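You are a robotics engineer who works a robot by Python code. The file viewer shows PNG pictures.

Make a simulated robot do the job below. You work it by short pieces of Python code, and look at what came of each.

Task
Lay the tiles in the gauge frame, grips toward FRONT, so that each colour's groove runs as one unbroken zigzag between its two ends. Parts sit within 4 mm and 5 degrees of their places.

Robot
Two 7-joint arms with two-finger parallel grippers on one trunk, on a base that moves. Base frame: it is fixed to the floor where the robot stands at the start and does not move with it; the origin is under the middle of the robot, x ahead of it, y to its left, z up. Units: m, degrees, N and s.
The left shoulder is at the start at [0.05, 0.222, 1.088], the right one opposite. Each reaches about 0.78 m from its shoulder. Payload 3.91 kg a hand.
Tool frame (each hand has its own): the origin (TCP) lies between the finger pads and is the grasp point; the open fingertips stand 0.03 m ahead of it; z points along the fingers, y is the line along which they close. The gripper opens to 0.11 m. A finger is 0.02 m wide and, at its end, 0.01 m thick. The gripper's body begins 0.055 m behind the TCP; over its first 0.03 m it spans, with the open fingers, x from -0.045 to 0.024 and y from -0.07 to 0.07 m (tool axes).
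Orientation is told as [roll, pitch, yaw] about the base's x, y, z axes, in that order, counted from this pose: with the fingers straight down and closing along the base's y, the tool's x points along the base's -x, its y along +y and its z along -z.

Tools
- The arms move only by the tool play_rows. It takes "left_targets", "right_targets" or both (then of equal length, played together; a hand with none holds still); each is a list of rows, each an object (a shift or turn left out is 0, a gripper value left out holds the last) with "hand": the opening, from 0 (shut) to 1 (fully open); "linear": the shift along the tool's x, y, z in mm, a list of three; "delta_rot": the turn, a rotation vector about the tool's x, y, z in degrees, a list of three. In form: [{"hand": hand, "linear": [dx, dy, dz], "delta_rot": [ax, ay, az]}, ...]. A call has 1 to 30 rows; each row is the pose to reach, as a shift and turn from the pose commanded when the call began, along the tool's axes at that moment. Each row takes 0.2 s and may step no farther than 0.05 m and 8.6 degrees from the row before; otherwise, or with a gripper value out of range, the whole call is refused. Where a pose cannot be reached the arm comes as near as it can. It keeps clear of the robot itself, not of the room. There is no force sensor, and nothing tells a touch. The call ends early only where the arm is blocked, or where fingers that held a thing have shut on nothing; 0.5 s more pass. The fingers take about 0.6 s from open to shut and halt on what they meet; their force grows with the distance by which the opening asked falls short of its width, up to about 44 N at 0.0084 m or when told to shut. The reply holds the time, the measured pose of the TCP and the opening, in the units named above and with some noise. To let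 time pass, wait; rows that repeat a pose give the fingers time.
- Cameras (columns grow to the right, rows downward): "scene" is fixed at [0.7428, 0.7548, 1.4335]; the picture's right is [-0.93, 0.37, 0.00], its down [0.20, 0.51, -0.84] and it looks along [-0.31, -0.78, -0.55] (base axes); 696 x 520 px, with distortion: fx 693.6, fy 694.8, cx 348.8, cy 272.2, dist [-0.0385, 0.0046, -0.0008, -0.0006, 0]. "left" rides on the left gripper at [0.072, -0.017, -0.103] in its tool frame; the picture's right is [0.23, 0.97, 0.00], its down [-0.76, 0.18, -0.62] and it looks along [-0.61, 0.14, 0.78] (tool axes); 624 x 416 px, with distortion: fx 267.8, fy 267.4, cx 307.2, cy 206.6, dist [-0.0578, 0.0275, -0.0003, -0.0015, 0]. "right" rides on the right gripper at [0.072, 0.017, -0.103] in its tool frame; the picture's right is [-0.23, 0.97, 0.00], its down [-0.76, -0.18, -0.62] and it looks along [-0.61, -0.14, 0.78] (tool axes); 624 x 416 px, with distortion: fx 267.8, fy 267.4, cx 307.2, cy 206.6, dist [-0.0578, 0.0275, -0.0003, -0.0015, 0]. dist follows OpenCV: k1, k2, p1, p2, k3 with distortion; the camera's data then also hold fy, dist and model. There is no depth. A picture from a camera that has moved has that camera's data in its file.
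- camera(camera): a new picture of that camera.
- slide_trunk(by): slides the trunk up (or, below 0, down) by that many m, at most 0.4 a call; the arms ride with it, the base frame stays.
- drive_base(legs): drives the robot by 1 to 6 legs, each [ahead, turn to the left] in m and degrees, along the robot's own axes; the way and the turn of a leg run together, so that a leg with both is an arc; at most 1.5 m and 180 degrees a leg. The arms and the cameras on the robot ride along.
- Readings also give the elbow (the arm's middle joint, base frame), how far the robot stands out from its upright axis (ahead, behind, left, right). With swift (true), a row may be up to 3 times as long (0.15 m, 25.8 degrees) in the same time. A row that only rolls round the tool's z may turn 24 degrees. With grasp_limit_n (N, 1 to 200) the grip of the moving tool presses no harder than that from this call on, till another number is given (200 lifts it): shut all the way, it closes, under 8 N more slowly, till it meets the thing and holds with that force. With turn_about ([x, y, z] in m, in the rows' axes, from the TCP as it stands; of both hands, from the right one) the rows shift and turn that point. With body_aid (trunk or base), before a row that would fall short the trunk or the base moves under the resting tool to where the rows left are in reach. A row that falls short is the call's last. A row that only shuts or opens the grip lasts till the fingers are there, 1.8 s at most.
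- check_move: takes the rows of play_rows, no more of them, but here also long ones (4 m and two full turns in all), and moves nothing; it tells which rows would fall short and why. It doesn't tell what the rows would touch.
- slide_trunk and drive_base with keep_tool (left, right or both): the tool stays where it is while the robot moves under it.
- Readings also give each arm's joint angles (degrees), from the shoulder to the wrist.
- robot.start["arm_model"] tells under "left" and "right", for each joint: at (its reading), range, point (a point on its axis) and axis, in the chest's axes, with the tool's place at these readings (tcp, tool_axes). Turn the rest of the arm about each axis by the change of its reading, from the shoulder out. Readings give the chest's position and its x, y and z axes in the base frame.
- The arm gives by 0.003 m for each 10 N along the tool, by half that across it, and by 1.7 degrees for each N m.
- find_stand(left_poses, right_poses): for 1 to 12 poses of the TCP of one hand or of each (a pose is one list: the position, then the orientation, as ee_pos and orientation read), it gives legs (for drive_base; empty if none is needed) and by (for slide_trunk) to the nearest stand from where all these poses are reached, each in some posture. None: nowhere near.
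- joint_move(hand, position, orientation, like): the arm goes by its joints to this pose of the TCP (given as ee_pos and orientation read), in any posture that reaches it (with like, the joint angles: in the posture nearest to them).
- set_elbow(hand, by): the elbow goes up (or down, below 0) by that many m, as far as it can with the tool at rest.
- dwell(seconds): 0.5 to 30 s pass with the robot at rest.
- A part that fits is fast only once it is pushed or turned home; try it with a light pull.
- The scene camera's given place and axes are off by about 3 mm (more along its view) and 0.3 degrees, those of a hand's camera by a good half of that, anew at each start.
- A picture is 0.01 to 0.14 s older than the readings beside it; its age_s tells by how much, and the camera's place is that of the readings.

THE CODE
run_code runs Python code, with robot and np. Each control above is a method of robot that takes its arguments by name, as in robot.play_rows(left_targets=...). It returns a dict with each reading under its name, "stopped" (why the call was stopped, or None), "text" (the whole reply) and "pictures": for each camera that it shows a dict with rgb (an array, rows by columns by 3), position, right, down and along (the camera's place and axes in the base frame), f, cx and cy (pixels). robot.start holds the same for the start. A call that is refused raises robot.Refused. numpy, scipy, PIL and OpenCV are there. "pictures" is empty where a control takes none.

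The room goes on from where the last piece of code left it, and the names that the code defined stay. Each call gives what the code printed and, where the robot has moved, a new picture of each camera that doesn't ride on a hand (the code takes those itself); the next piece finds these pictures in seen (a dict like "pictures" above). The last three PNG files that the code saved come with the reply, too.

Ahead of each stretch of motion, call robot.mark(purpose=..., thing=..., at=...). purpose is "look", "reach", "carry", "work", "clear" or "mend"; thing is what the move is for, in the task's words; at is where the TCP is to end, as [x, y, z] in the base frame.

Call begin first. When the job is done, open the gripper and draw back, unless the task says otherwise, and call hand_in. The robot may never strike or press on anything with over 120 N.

Request:
begin()

```text
The code runs in /workdir/runs/start0.
clock: 0.0
left_ee_pos: [0.3961, 0.0817, 1.0763]
left_orientation: [0.1, -0.1, -0.1]
left_finger_gap: 0.1099
left_joint angles: [99.1, 25.0, -66.7, 98.5, -76.7, 115.2, -101.9]
left_elbow: [0.324, 0.3283, 1.1429]
right_ee_pos: [0.3383, -0.2196, 1.106]
right_orientation: [0.0, 0.1, 0.0]
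right_finger_gap: 0.1098
right_joint angles: [-13.6, 139.1, 37.6, 113.3, -40.6, 83.9, -136.6]
right_elbow: [0.1165, -0.408, 1.3116]
trunk travel left (down, up): [-0.33, 0.152]
robot x, y, heading: [0.0002, -0.0013, -0.1]
stands out: [0.44, 0.293, 0.398, 0.481]
chest position: [0.0016, -0.0001, 1.0881]
chest axes: [[1.0, 0.0, 0.0], [0.0, 1.0, 0.0], [0.0, 0.0, 1.0]]
at 0 s; pictures: scene
```

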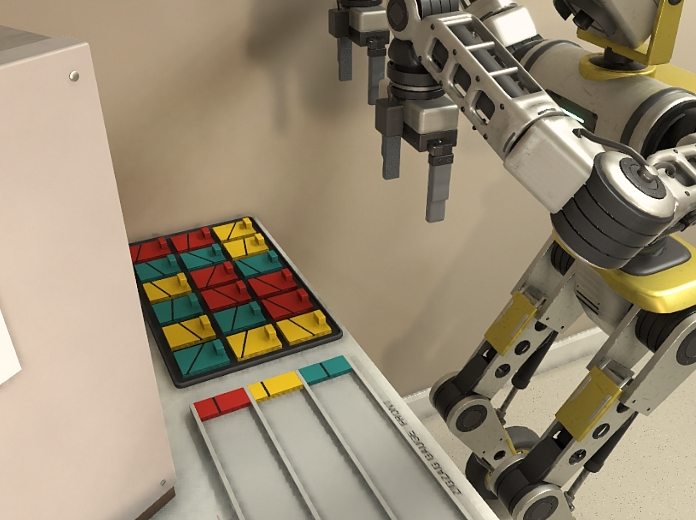

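```python
from PIL import Image
import cv2
print(robot.start.keys())
for k,v in robot.start.items():
    if k not in('pictures','text'): print(k,v)
P={}
for c in ['scene','left','right']:
    r=robot.camera(camera=c)
    p=r['pictures'][c];P[c]=p
    print({k:v for k,v in p.items() if k!='rgb'})
    im=Image.fromarray(p['rgb']);im.resize((im.width*2,im.height*2),Image.LANCZOS).save(c+'0.png')
```

```text
dict_keys(['stopped', 'text', 'clock', 'left_ee_pos', 'left_orientation', 'left_finger_gap', 'left_joint angles', 'left_elbow', 'right_ee_pos', 'right_orientation', 'right_finger_gap', 'right_joint angles', 'right_elbow', 'trunk travel left (down, up)', 'robot x, y, heading', 'stands out', 'chest position', 'chest axes', 'pictures', 'arm_model'])
stopped None
clock 0.0
left_ee_pos [0.3961, 0.0817, 1.0763]
left_orientation [0.1, -0.1, -0.1]
left_finger_gap 0.1099
left_joint angles [99.1, 25.0, -66.7, 98.5, -76.7, 115.2, -101.9]
left_elbow [0.324, 0.3283, 1.1429]
right_ee_pos [0.3383, -0.2196, 1.106]
right_orientation [0.0, 0.1, 0.0]
right_finger_gap 0.1098
right_joint angles [-13.6, 139.1, 37.6, 113.3, -40.6, 83.9, -136.6]
right_elbow [0.1165, -0.408, 1.3116]
trunk travel left (down, up) [-0.33, 0.152]
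robot x, y, heading [0.0002, -0.0013, -0.1]
stands out [0.44, 0.293, 0.398, 0.481]
chest position [0.0016, -0.0001, 1.0881]
chest axes [[1.0, 0.0, 0.0], [0.0, 1.0, 0.0], [0.0, 0.0, 1.0]]
arm_model {'left': {'at': [99.07, 25.01, -66.75, 98.46, -76.73, 115.16, -101.85], 'range': [[-66.0, 170.0], [-23.0, 147.0], [-147.0, 147.0], [2.0, 144.0], [-164.0, 164.0], [-115.0, 115.0], [-172.0, 172.0]], 'point': [[0.05, 0.1578, 0.0], [0.05, 0.2222, 0.0], [0.1299, 0.26, 0.0128], [0.3227, 0.3314, 0.0516], [0.3586, 0.2557, 0.0949], [0.395, 0.0822, 0.1782], [0.395, 0.0822, 0.1232]], 'axis': [[0.0, -1.0, 0.0], [-0.1577, 0.0, 0.9875], [-0.8949, -0.4228, -0.1429], [0.3097, -0.3578, -0.8809], [-0.1862, 0.8857, -0.4252], [0.9786, 0.2057, 0.0], [0.0, 0.0, 1.0]], 'slides': [False, False, False, False, False, False, False], 'tcp': [0.395, 0.0822, -0.0118], 'tool_axes': [[-1.0, -0.0003, 0.0], [-0.0003, 1.0, 0.0], [0.0, 0.0, -1.0]]}, 'right': {'at': [-13.59, 139.14, 37.6, 113.28, -40.64, 83.94, -136.62], 'range': [[-66.0, 170.0], [-23.0, 147.0], [-147.0, 147.0], [2.0, 144.0], [-164.0, 164.0], [-115.0, 115.0], [-172.0, 172.0]], 'point': [[0.05, -0.1578, 0.0], [0.05, -0.2222, 0.0], [0.0659, -0.2807, 0.0656], [0.1202, -0.4077, 0.2228], [0.1969, -0.3532, 0.2282], [0.3386, -0.2196, 0.2076], [0.3386, -0.2196, 0.1526]], 'axis': [[0.0, -1.0, 0.0], [-0.972, 0.0, 0.235], [0.1777, -0.6543, 0.7351], [-0.4712, 0.5992, 0.6472], [0.7233, 0.6824, -0.1052], [-0.6863, 0.7273, -0.0006], [0.0008, -0.0002, -1.0]], 'slides': [False, False, False, False, False, False, False], 'tcp': [0.3387, -0.2196, 0.0176], 'tool_axes': [[-1.0, 0.0008, -0.0008], [0.0008, 1.0, -0.0001], [0.0008, -0.0002, -1.0]]}}
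{'position': array([0.7428, 0.7548, 1.4335]), 'right': array([-0.9277,  0.3734,  0.    ]), 'down': array([ 0.205 ,  0.5093, -0.8358]), 'along': array([-0.3121, -0.7754, -0.549 ]), 'f': 693.6, 'cx': 348.8, 'cy': 272.2, 'fy': 694.8, 'dist': array([-0.0385,  0.0046, -0.0008, -0.0006,  0.    ]), 'model': 'radial', 'age_s': 0.129}
{'position': array([0.3222, 0.0652, 1.1789]), 'right': array([-2.279e-01,  9.737e-01,  5.000e-04]), 'down': array([0.7611, 0.1779, 0.6237]), 'along': array([ 0.6072,  0.1425, -0.7817]), 'f': 267.8, 'cx': 307.2, 'cy': 206.6, 'fy': 267.4, 'dist': array([-0.0578,  0.0275, -0.0003, -0.0015,  0.    ]), 'model': 'radial', 'age_s': 0.136}
{'position': array([ 0.2655, -0.2015,  1.2085]), 'right': array([2.283e-01, 9.736e-01, 9.000e-04]), 'down': array([ 0.7616, -0.1791,  0.6228]), 'along': array([ 0.6066, -0.1415, -0.7824]), 'f': 267.8, 'cx': 307.2, 'cy': 206.6, 'fy': 267.4, 'dist': array([-0.0578,  0.0275, -0.0003, -0.0015,  0.    ]), 'model': 'radial', 'age_s': 0.131}
at 0 s; pictures: scene0.png, left0.png, right0.png
```

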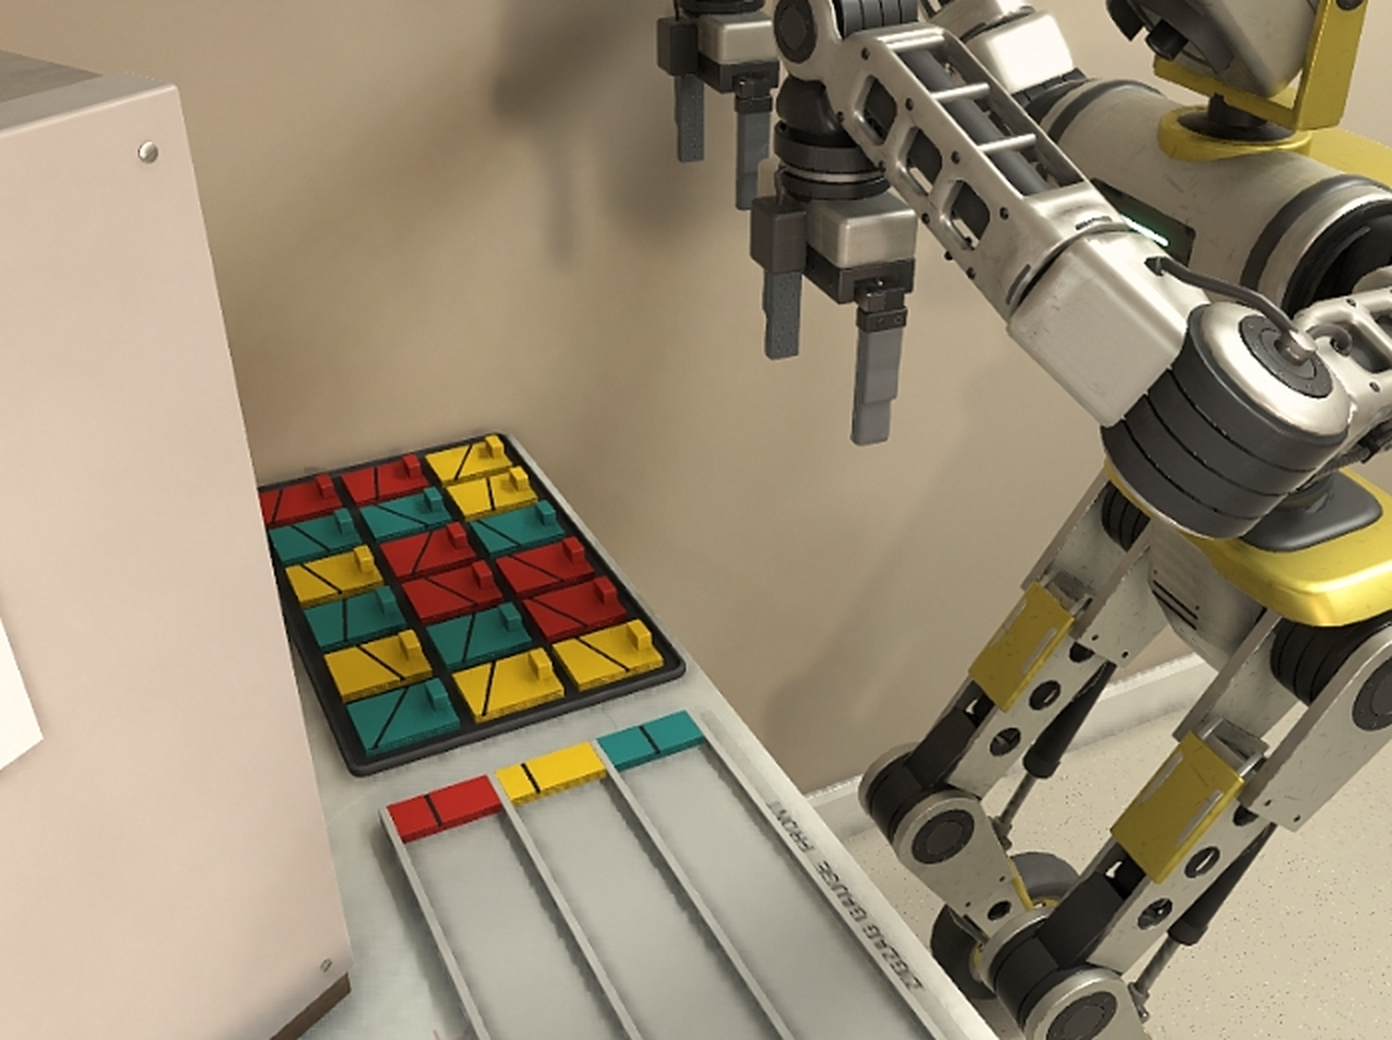

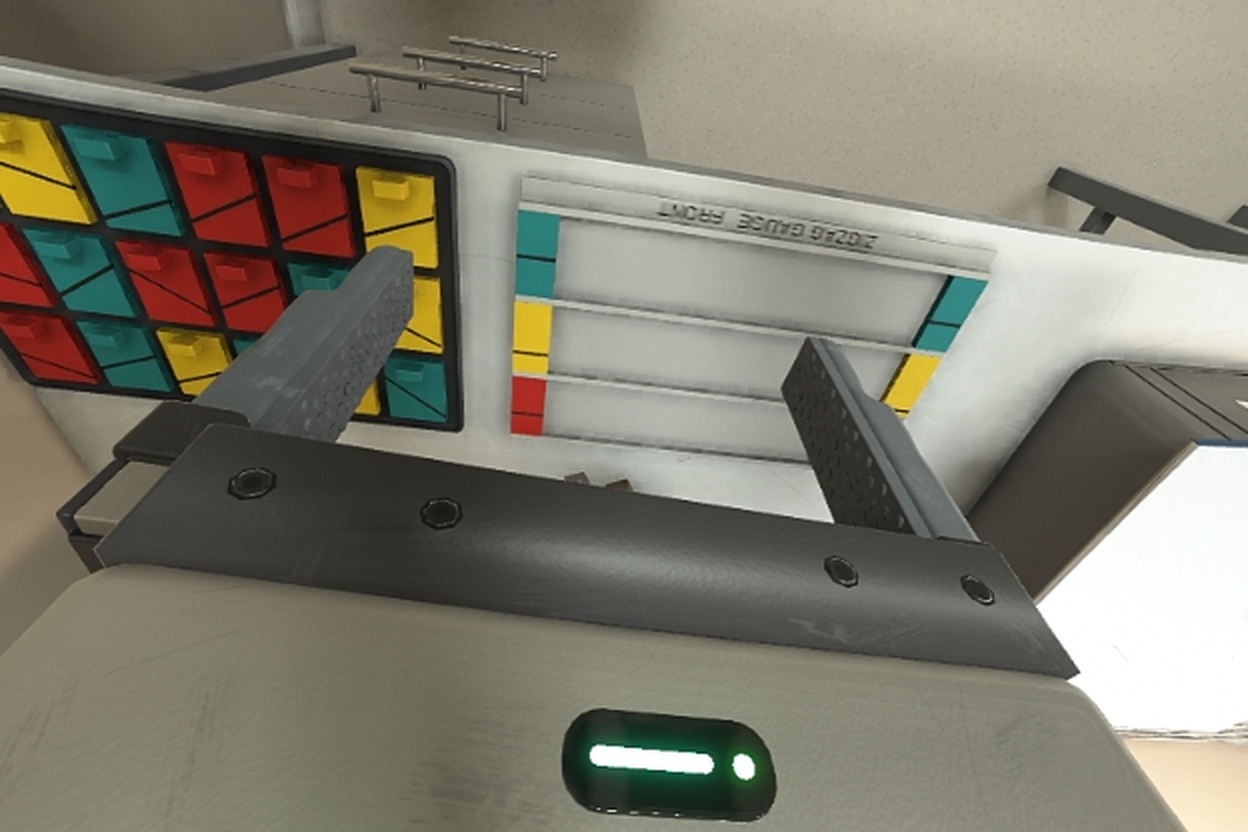

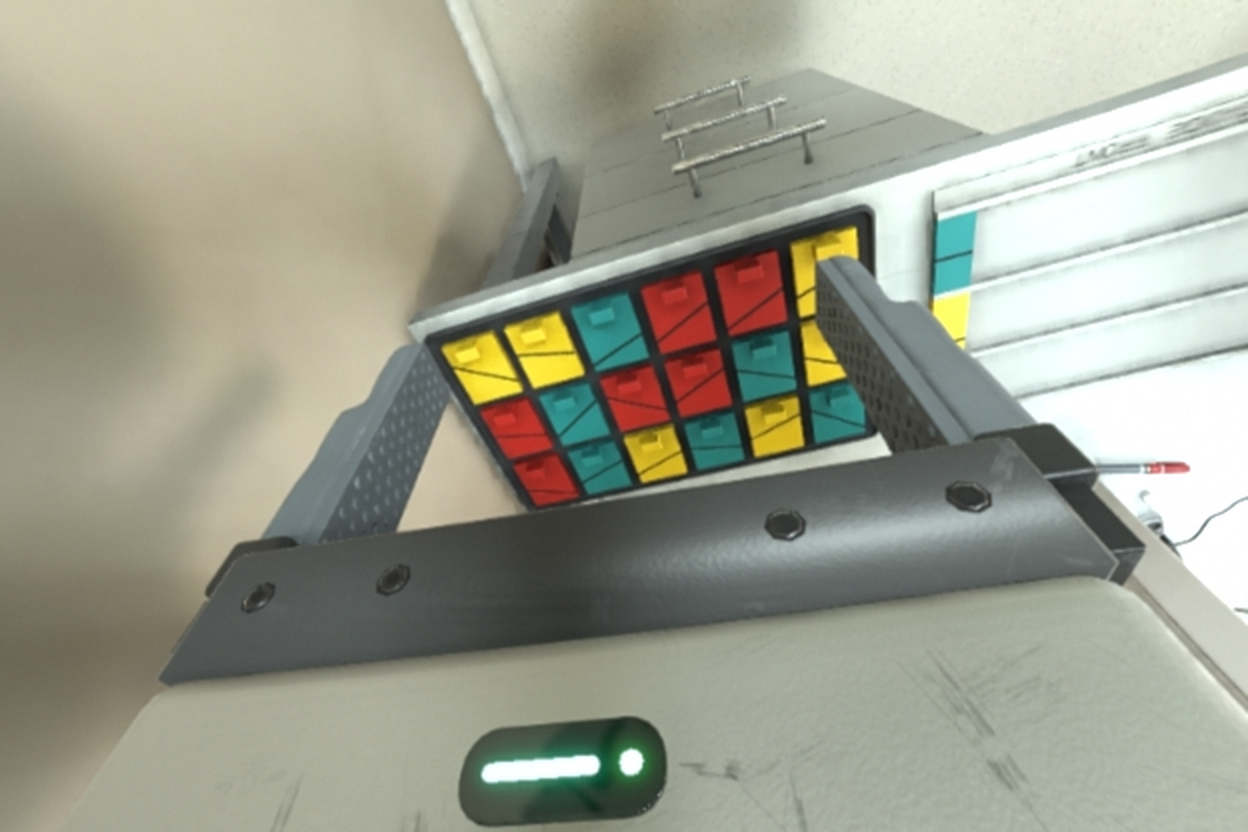

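```python
def K(p): return np.array([[p['f'],0,p['cx']],[0,p.get('fy',p['f']),p['cy']],[0,0,1.]])
def Rm(p): return np.array([p['right'],p['down'],p['along']],float)
def ray(p,uv):
    uv=np.array(uv,float).reshape(-1,1,2)
    n=cv2.undistortPoints(uv,K(p),np.array(p['dist'],float)).reshape(-1,2)
    d=np.c_[n,np.ones(len(n))]@Rm(p)
    return d/np.linalg.norm(d,axis=1,keepdims=True)
def onz(p,uv,z):
    d=ray(p,uv);o=np.array(p['position'])
    return o+d*((z-o[2])/d[:,2])[:,None]
def proj(p,X):
    X=np.array(X,float).reshape(-1,3)
    c=(X-p['position'])@Rm(p).T
    x=c[:,0]/c[:,2];y=c[:,1]/c[:,2];k1,k2,p1,p2,k3=p['dist'];r2=x*x+y*y
    f=1+k1*r2+k2*r2*r2+k3*r2**3
    xd=x*f+2*p1*x*y+p2*(r2+2*x*x);yd=y*f+p1*(r2+2*y*y)+2*p2*x*y
    o=np.c_[xd*p['f']+p['cx'],yd*p['fy']+p['cy']]
    o[c[:,2]<0.01]=-1e4
    return o
def tri(obs):
    A=np.zeros((3,3));b=np.zeros(3)
    for p,uv in obs:
        d=ray(p,uv)[0];M=np.eye(3)-np.outer(d,d);A+=M;b+=M@p['position']
    X=np.linalg.solve(A,b)
    return X,[np.round(proj(p,X)[0]-uv,1) for p,uv in obs]
def shot(c,n=4):
    ims=[]
    for i in range(n):
        r=robot.camera(camera=c);p=r['pictures'][c];ims.append(p)
    q=dict(p)
    q['rgb']=np.clip(np.mean([i['rgb'].astype(float) for i in ims],0)+.5,0,255).astype(np.uint8)
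    for k in('position','right','down','along'): q[k]=np.mean([i[k] for i in ims],0)
    return q
def crop(p,x0,y0,x1,y1,s,name,grid=True):
    a=cv2.resize(p['rgb'][y0:y1,x0:x1],None,fx=s,fy=s,interpolation=cv2.INTER_CUBIC)
    if grid:
        st=10 if s>=6 else 20
        for x in range((x0+st-1)//st*st,x1,st):
            u=int((x-x0+.5)*s);cv2.line(a,(u,0),(u,8),(0,0,255),1);cv2.putText(a,str(x),(u-10,20),0,.38,(0,0,255),1)
        for y in range((y0+st-1)//st*st,y1,st):
            u=int((y-y0+.5)*s);cv2.line(a,(0,u),(8,u),(0,0,255),1);cv2.putText(a,str(y),(10,u+4),0,.38,(0,0,255),1)
    if name: Image.fromarray(a).save(name)
    return a
def rect(p,z,x0,x1,y0,y1,res=0.0005,name=None,grid=0.05):
    # picture: up=+x, right=-y
    xs=np.arange(x1,x0,-res);ys=np.arange(y1,y0,-res)
    Y,X=np.meshgrid(ys,xs)
    uv=proj(p,np.c_[X.ravel(),Y.ravel(),np.full(X.size,z)]).astype(np.float32).reshape(X.shape+(2,))
    a=cv2.remap(p['rgb'],uv[...,0],uv[...,1],cv2.INTER_CUBIC)
    if grid:
        for x in np.arange(np.ceil(x0/grid)*grid,x1,grid):
            v=int(round((x1-x)/res));cv2.line(a,(0,v),(12,v),(0,0,255),1);cv2.putText(a,'%.2f'%x,(14,v+4),0,.4,(0,0,255),1)
        for y in np.arange(np.ceil(y0/grid)*grid,y1,grid):
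            u=int(round((y1-y)/res));cv2.line(a,(u,0),(u,12),(0,0,255),1);cv2.putText(a,'%.2f'%y,(u-15,24),0,.4,(0,0,255),1)
    if name: Image.fromarray(a).save(name)
    return a
P={c:shot(c,8) for c in ['scene','left','right']}
crop(P['scene'],120,200,370,430,5,'a.png')
crop(P['left'],160,60,330,230,7,'b.png')
crop(P['right'],200,80,520,270,4,'c.png')
```

```text
at 0 s; pictures: a.png, b.png, c.png
```

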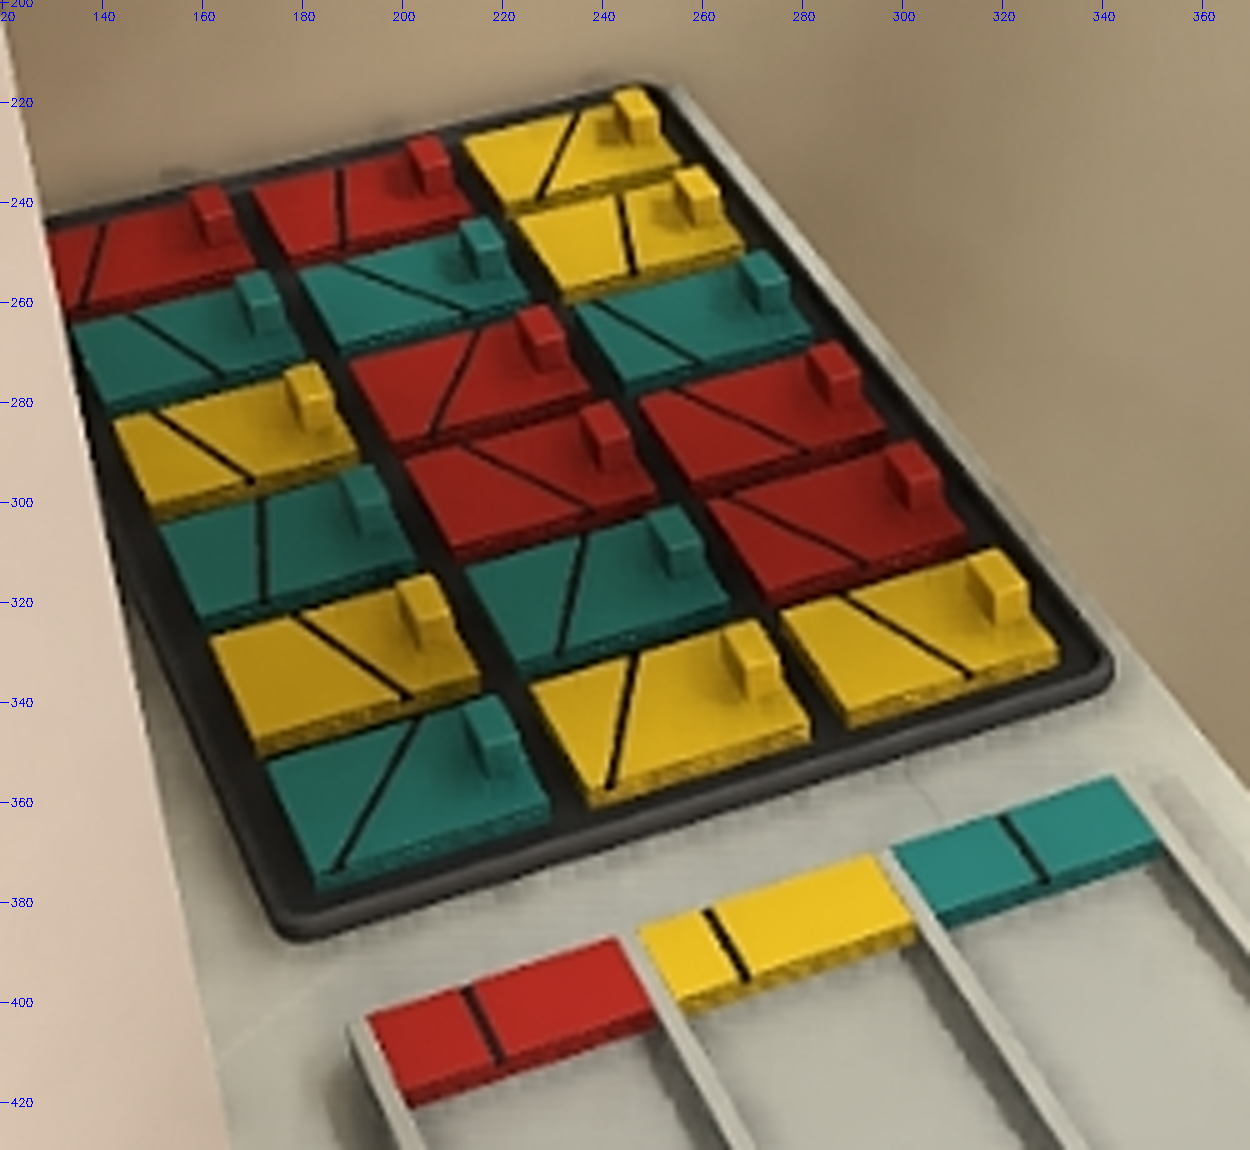

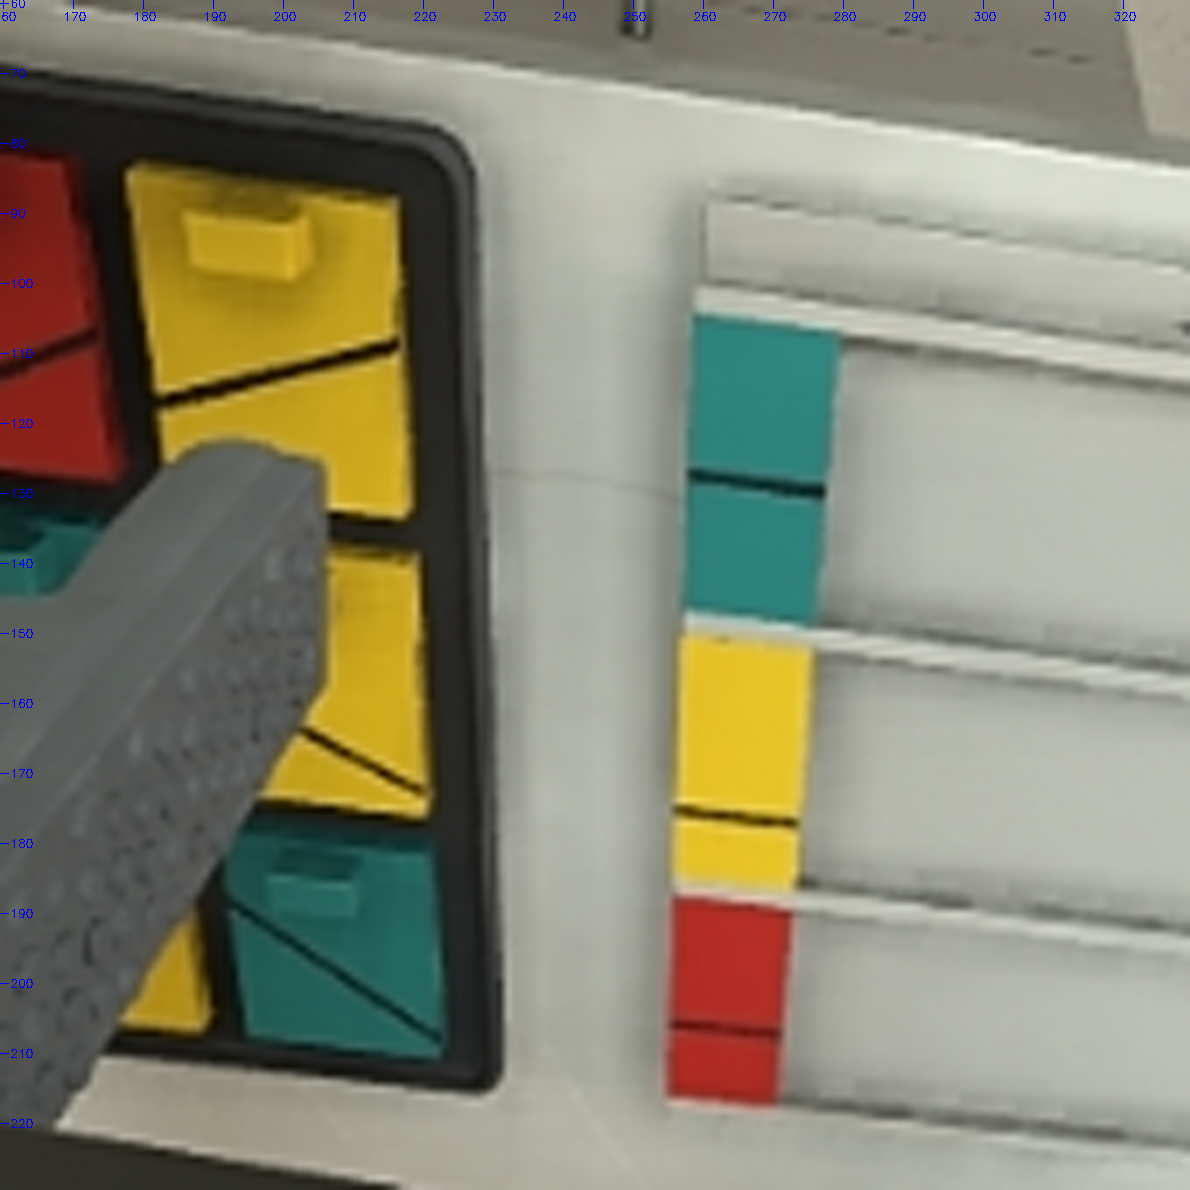

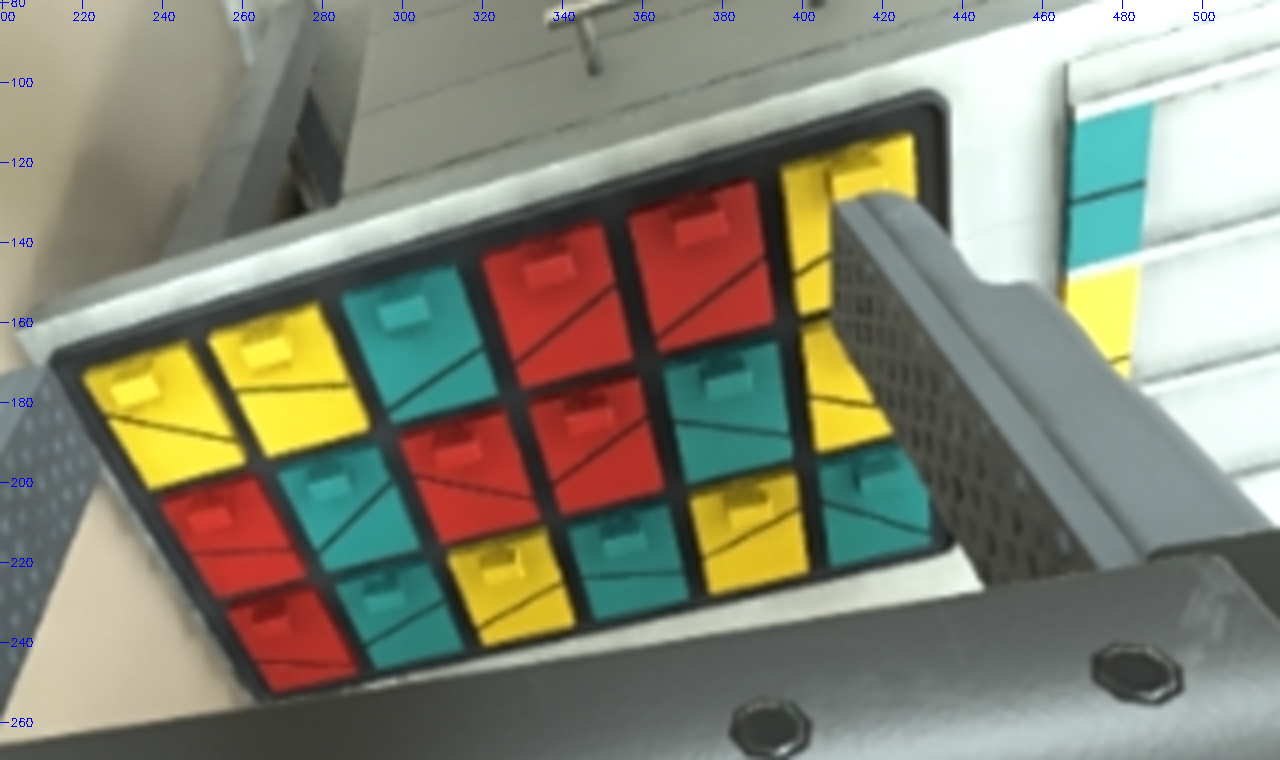

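```python
S=lambda u,v:(P['scene'],np.array([120+u/5-.5,200+v/5-.5]))
L=lambda u,v:(P['left'],np.array([160+u/7-.5,60+v/7-.5]))
R=lambda u,v:(P['right'],np.array([200+u/4-.5,80+v/4-.5]))
for n,o in {'teal g in':[S(1048,882),L(825,492),R(1144,184)],'teal g out':[S(1003,815),L(688,475),R(1070,203)],
 'yel g in':[S(747,981),L(798,823),R(1130,357)],'yel g out':[S(707,910),L(675,810)],'red g in':[S(501,1064),L(780,1033)],'red g out':[S(467,987),L(670,1023)],
 'tile Y g +':[S(971,677),L(399,344)],'tile Y g -':[S(849,596),L(157,404),R(794,273)],
 'tile T g +':[S(336,869),L(441,1041),R(930,535)],'tileT g-':[S(417,719),L(228,900),R(822,504)],
 'far Y g+':[S(540,198),R(236,441)],'far Y g-':[S(578,113),R(106,416)],
 'knob top +y+x':[S(997,590),L(296,240)],'knob top +y-x':[S(1029,581),L(295,214)],'knob base +y+x':[S(999,622),L(297,278)],
 }.items(): print(n,*tri(o))
```

```text
teal g in [0.49602772 0.05792953 0.7743482 ] [array([-2.4, -0.6]), array([0.1, 0.1]), array([ 1., -2.])]
teal g out [0.49815522 0.02720713 0.77518211] [array([-2.2, -0.6]), array([ 0. , -0.2]), array([ 1. , -1.7])]
yel g in [0.58531633 0.06544808 0.77443153] [array([-1.6, -0.7]), array([0. , 0.4]), array([ 0.5, -1.5])]
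yel g out [0.58653894 0.03503578 0.77469102] [array([-0.6, -0.5]), array([ 0.4, -0.4])]
red g in [0.65365371 0.0713618  0.77309129] [array([-0.5, -0.4]), array([ 0.3, -0.3])]
red g out [0.65567184 0.04122448 0.77498281] [array([-0.4, -0.4]), array([ 0.3, -0.3])]
tile Y g + [ 0.48268962 -0.03687017  0.77367728] [array([-0.5, -0.3]), array([ 0.4, -0.4])]
tile Y g - [ 0.50699767 -0.09010606  0.77421448] [array([-2. , -0.4]), array([-0.5, -1. ]), array([ 1.1, -1.1])]
tile T g + [ 0.68007013 -0.0221847   0.77302902] [array([-0.8, -0.2]), array([-0.5,  0.3]), array([ 0.5, -0.9])]
tileT g- [ 0.64432055 -0.07959819  0.77333382] [array([-0.7, -0.1]), array([-0.7,  0.4]), array([ 0.5, -1. ])]
far Y g+ [ 0.53706987 -0.36297633  0.77598313] [array([-0.2, -0.2]), array([ 0.1, -0.2])]
far Y g- [ 0.50820307 -0.41916727  0.77687277] [array([-0.1, -0.1]), array([ 0.1, -0.1])]
knob top +y+x [ 0.46374555 -0.05732017  0.78520753] [array([1.2, 0.7]), array([-1.1,  1.1])]
knob top +y-x [ 0.4556562  -0.05499102  0.78918913] [array([0.2, 0.1]), array([-0.2,  0.2])]
knob base +y+x [ 0.46902156 -0.05500826  0.77946164] [array([-1.8, -1.1]), array([ 1.6, -1.5])]
at 0 s; pictures: none, as the robot has not moved
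```

```python
for c in P: rect(P[c],0.774,0.38,0.82,-0.48,0.52,0.0007,'r_'+c+'.png')
```

```text
at 0 s; pictures: r_scene.png, r_left.png, r_right.png
```

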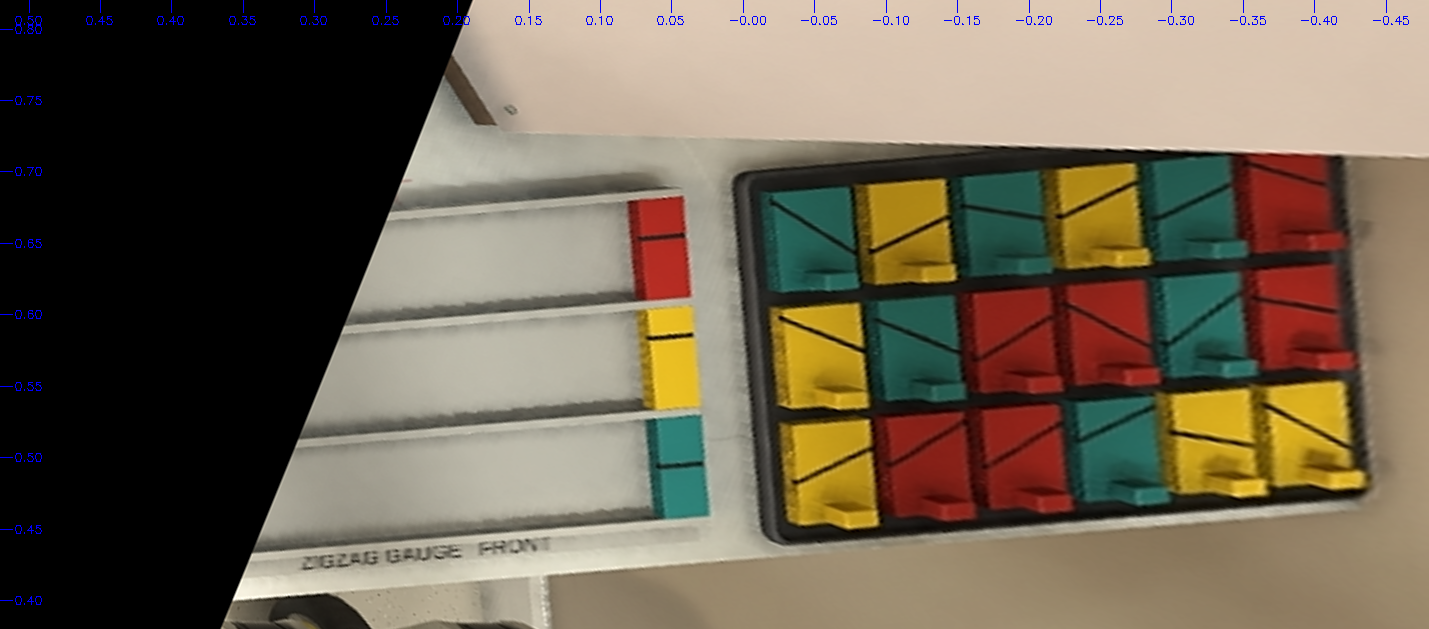

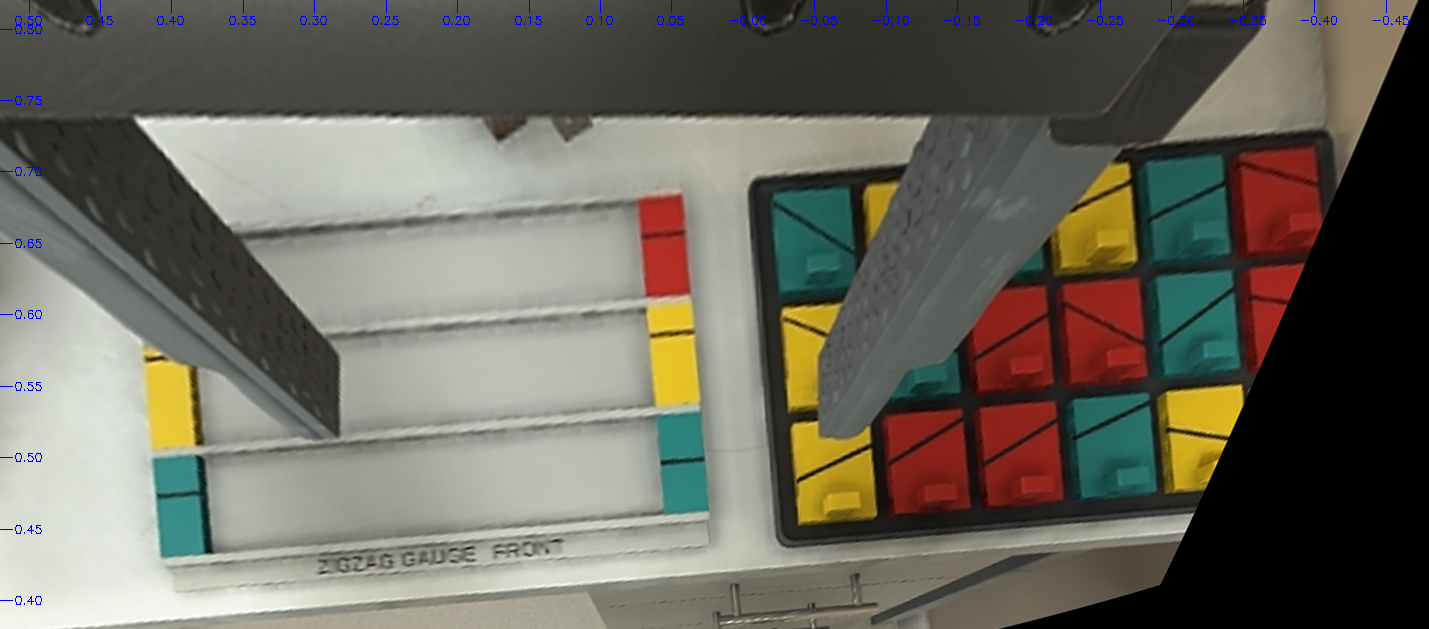

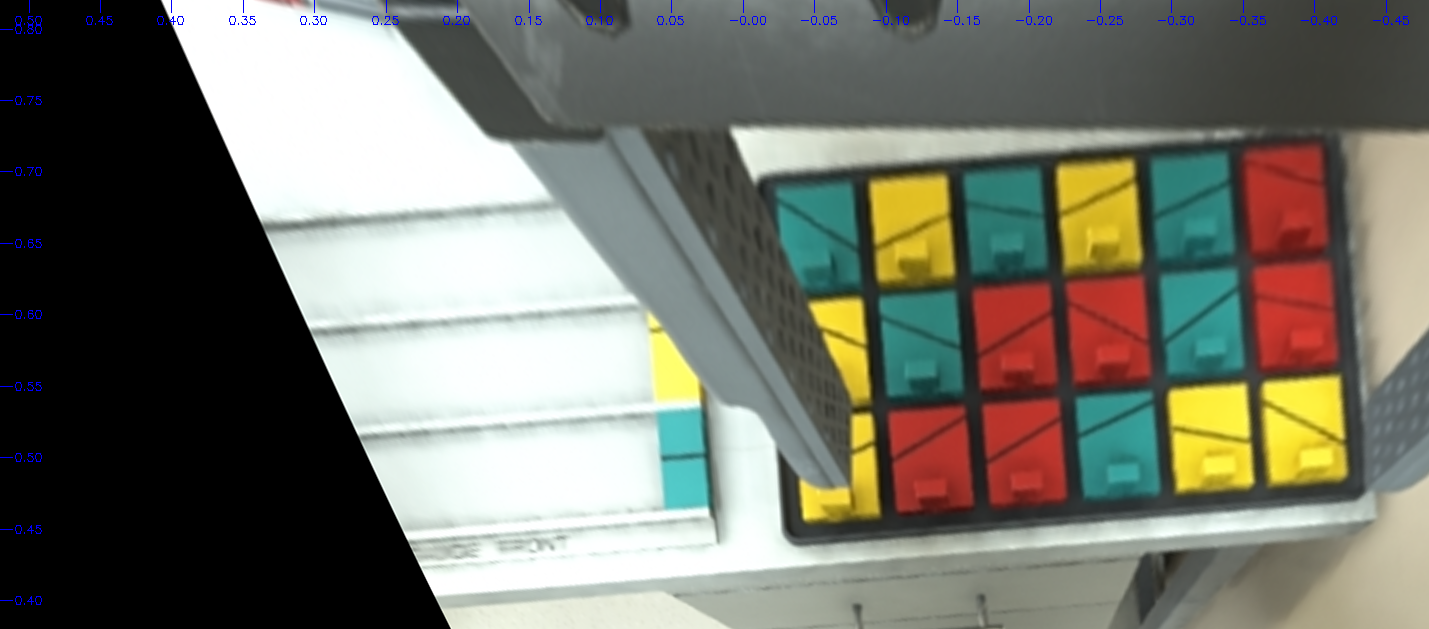

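```python
TH=np.radians(4.8)
def l2w(a,b,z,th=None):
    th=TH if th is None else th
    a=np.asarray(a,float);b=np.asarray(b,float)
    return np.stack([a*np.cos(th)-b*np.sin(th),a*np.sin(th)+b*np.cos(th),np.broadcast_to(z,a.shape)],-1)
def w2l(X):
    X=np.asarray(X,float);c,s=np.cos(TH),np.sin(TH)
    return np.stack([X[...,0]*c+X[...,1]*s,-X[...,0]*s+X[...,1]*c,X[...,2]],-1)
def rectl(p,z,a0,a1,b0,b1,res=0.0003,name=None,grid=0.02):
    xs=a1-res*np.arange(int(round((a1-a0)/res)));ys=b1-res*np.arange(int(round((b1-b0)/res)))
    Y,X=np.meshgrid(ys,xs)
    uv=proj(p,l2w(X.ravel(),Y.ravel(),z)).astype(np.float32).reshape(X.shape+(2,))
    a=cv2.remap(p['rgb'],uv[...,0],uv[...,1],cv2.INTER_CUBIC)
    if grid:
        for x in np.arange(np.ceil(a0/grid)*grid,a1,grid):
            v=int(round((a1-x)/res));cv2.line(a,(0,v),(12,v),(0,0,255),1);cv2.putText(a,'%d'%round(x*1000),(14,v+4),0,.4,(0,0,255),1)
        for y in np.arange(np.ceil(b0/grid)*grid,b1,grid):
            u=int(round((b1-y)/res));cv2.line(a,(u,0),(u,12),(0,0,255),1);cv2.putText(a,'%d'%round(y*1000),(u-15,24),0,.4,(0,0,255),1)
    if name: Image.fromarray(a).save(name)
    return a
rectl(P['scene'],0.774,0.42,0.71,-0.48,-0.04,0.0003,'a.png')
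rectl(P['right'],0.774,0.42,0.71,-0.48,-0.04,0.0003,'b.png')
rectl(P['left'],0.774,0.42,0.71,-0.04,0.40,0.0003,'c.png')
```

```text
at 0 s; pictures: a.png, b.png, c.png
```

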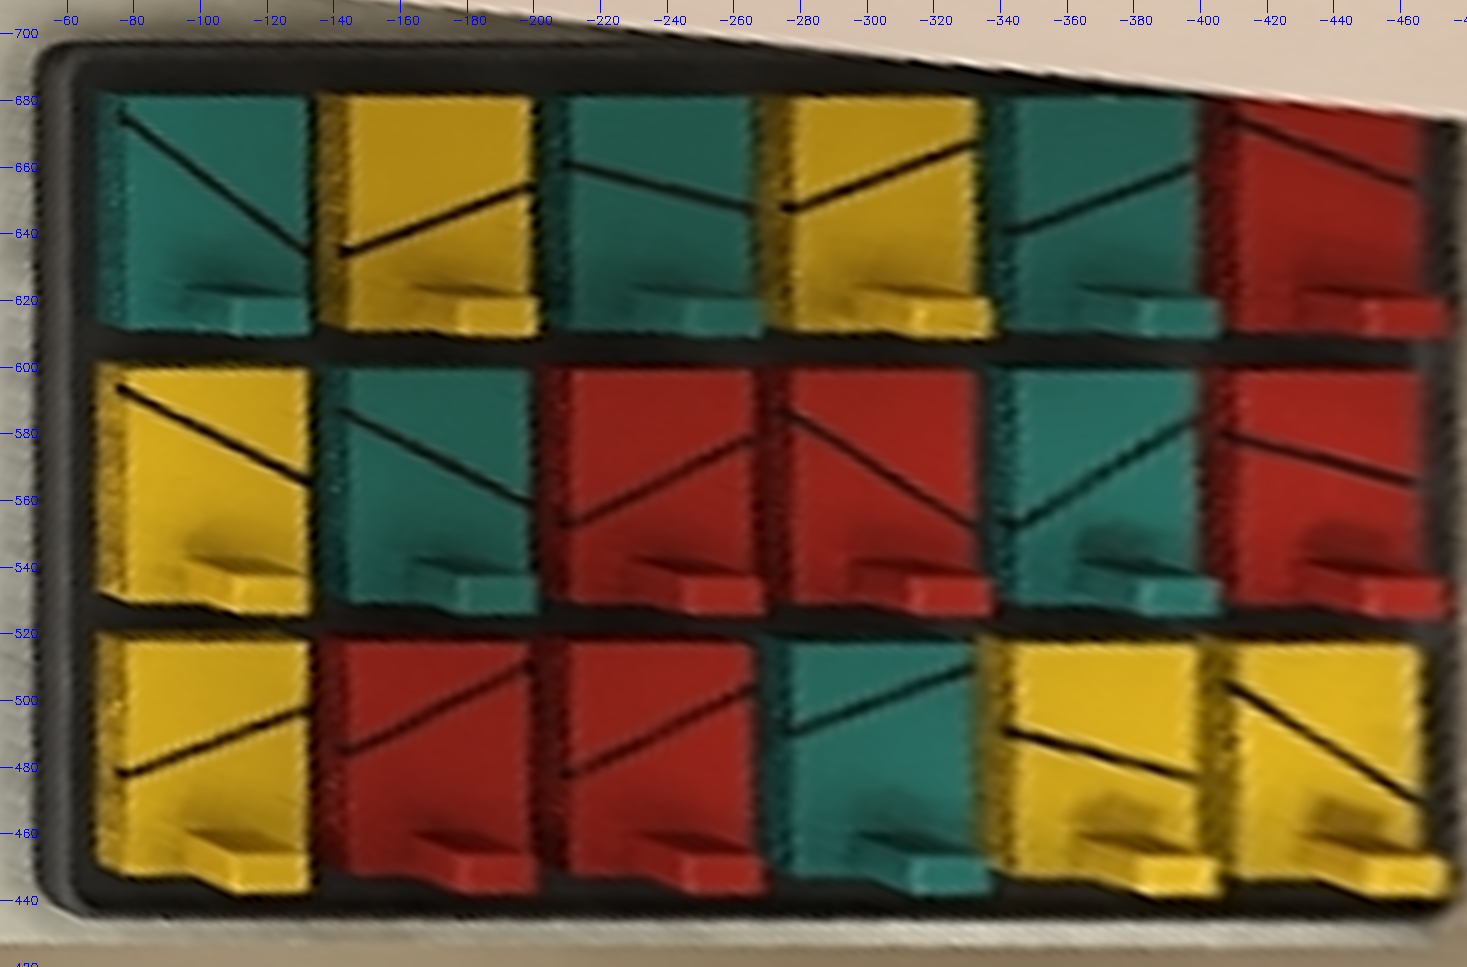

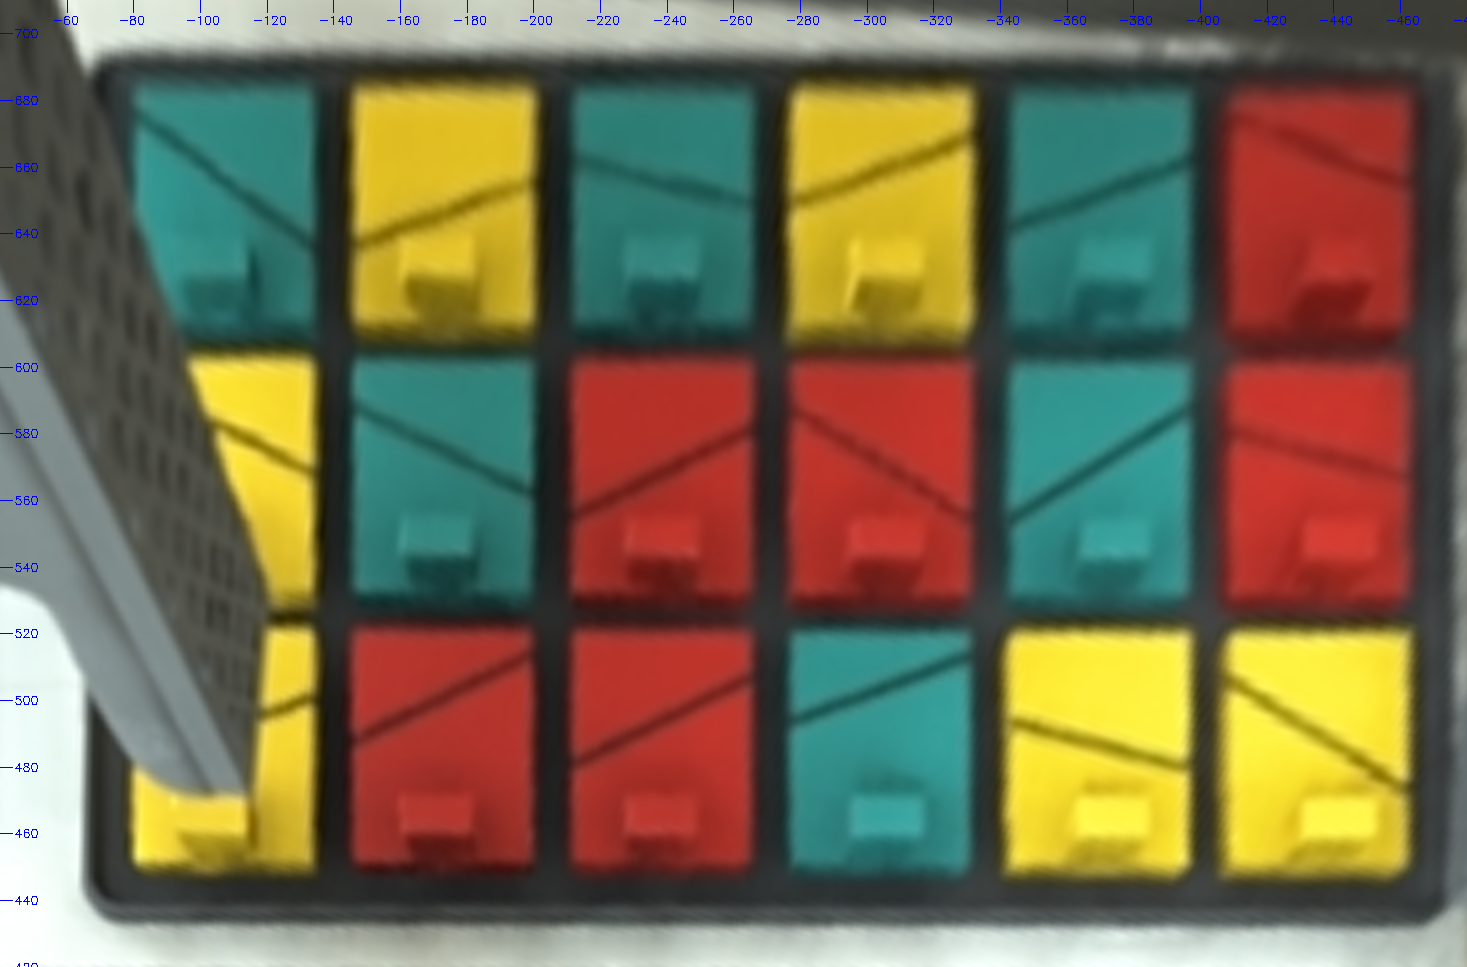

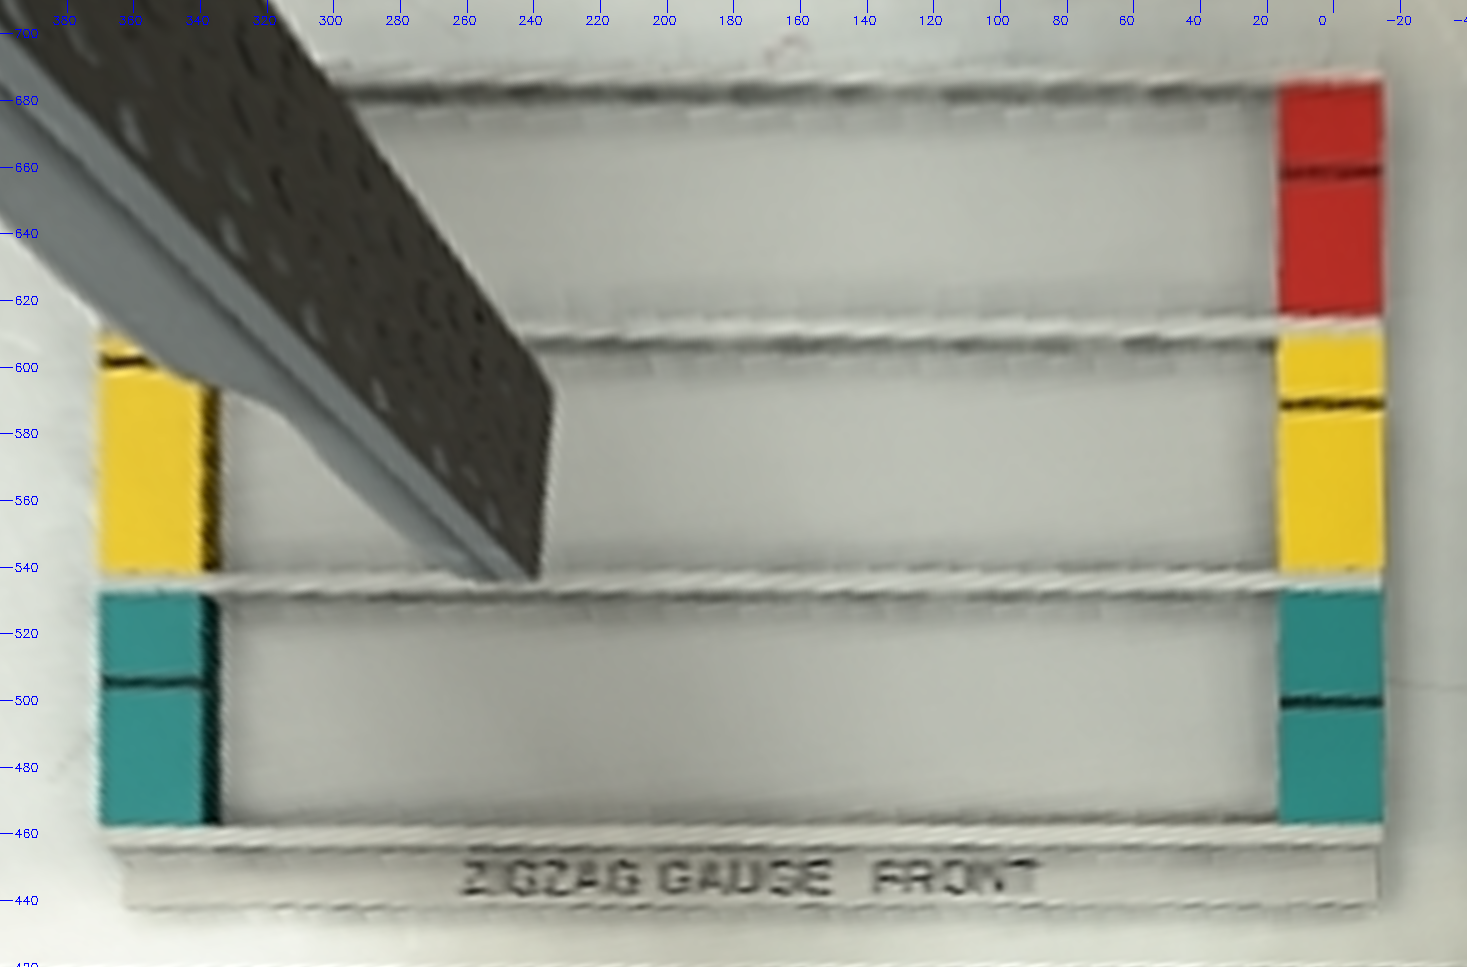

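```python
from scipy.optimize import least_squares
from scipy.spatial.transform import Rotation as Rot
f=lambda v:np.r_[proj(P['scene'],[v[0],v[1]+0.03,v[2]])[0]-[538,510],proj(P['scene'],[v[0],-v[1]+0.03,v[2]])[0]-[472,418]]
s=least_squares(f,[0.2,0.1,0.4]);print('knee',s.x,s.fun)
print('wall base (right cam)',onz(P['right'],[[235,0],[263,80]],0), 'scene',onz(P['scene'],[[420,420],[590,352]],0))
print('drawer floor corner',onz(P['right'],[[405,34]],0.0),onz(P['left'],[[317,43]],0))
print('drawer corner',tri([(P['right'],np.array([405,34])),(P['left'],np.array([317,43]))]))
print('handle end',tri([(P['right'],np.array([412,61.5])),(P['left'],np.array([261,46]))]))
print('handle3 end',tri([(P['right'],np.array([375,39])),(P['left'],np.array([278,28]))]))
print('table leg left',onz(P['left'],[[528,85],[525,95]],0.02))
print('pink bottom',onz(P['scene'],[[175,495],[140,519]],0.76), 'top ray', [onz(P['scene'],[[88,43]],z) for z in (1.1,1.2,1.25,1.3)])
th=np.degrees(TH)
poses=[list(l2w(a,b,z))+[0,0,th] for a,b,z in [(0.46,-0.436,0.81),(0.624,-0.436,0.81),(0.624,-0.436,0.86),(0.46,-0.107,0.81),(0.473,0.312,0.81),(0.625,0.312,0.81),(0.625,0.312,0.86),(0.473,0.042,0.81)]]
print(robot.find_stand(right_poses=poses)['text'])
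print(robot.find_stand(left_poses=poses)['text'])
crop(P['scene'],400,250,696,520,4,'a.png')
```

```text
knee [0.13580839 0.1195216  0.41417342] [ 1.04356236 -0.78843406 -1.19643874  0.90422446]
wall base (right cam) [[ 0.20853943 -0.45511859  0.        ]
 [ 0.49304355 -0.44517575  0.        ]] scene [[ 2.55936423e-02 -4.83597396e-01 -2.22044605e-16]
 [-6.18108787e-01 -5.46015847e-01  0.00000000e+00]]
drawer floor corner [[0.45600958 0.145153   0.        ]] [[0.44755492 0.13425029 0.        ]]
drawer corner (array([0.44478764, 0.13052771, 0.05294344]), [array([ 0.1, -0.9]), array([-0.4,  0.8])])
handle end (array([ 0.41819524, -0.00605266,  0.57630214]), [array([ 0.1, -0.9]), array([-0.3,  1. ])])
handle3 end (array([ 0.41720003, -0.00614764,  0.18906276]), [array([ 0.1, -0.7]), array([-0.3,  0.7])])
table leg left [[0.38176817 1.02541911 0.02      ]
 [0.41876705 1.04225755 0.02      ]]
pink bottom [[0.73292694 0.17490348 0.76      ]
 [0.77686033 0.19431998 0.76      ]] top ray [array([[ 0.70762838, -0.58156034,  1.1       ]]), array([[ 0.71817459, -0.18085259,  1.2       ]]), array([[0.7234477 , 0.01950128, 1.25      ]]), array([[0.72872081, 0.21985516, 1.3       ]])]
legs: [[0.0, -45.0], [0.1061, 0.0], [0.0, 135.0]]
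by: 0.1
legs: [[0.0, -45.0], [0.1061, 0.0], [0.0, -15.0]]
by: 0.1
at 0 s; pictures: scene, a.png
```

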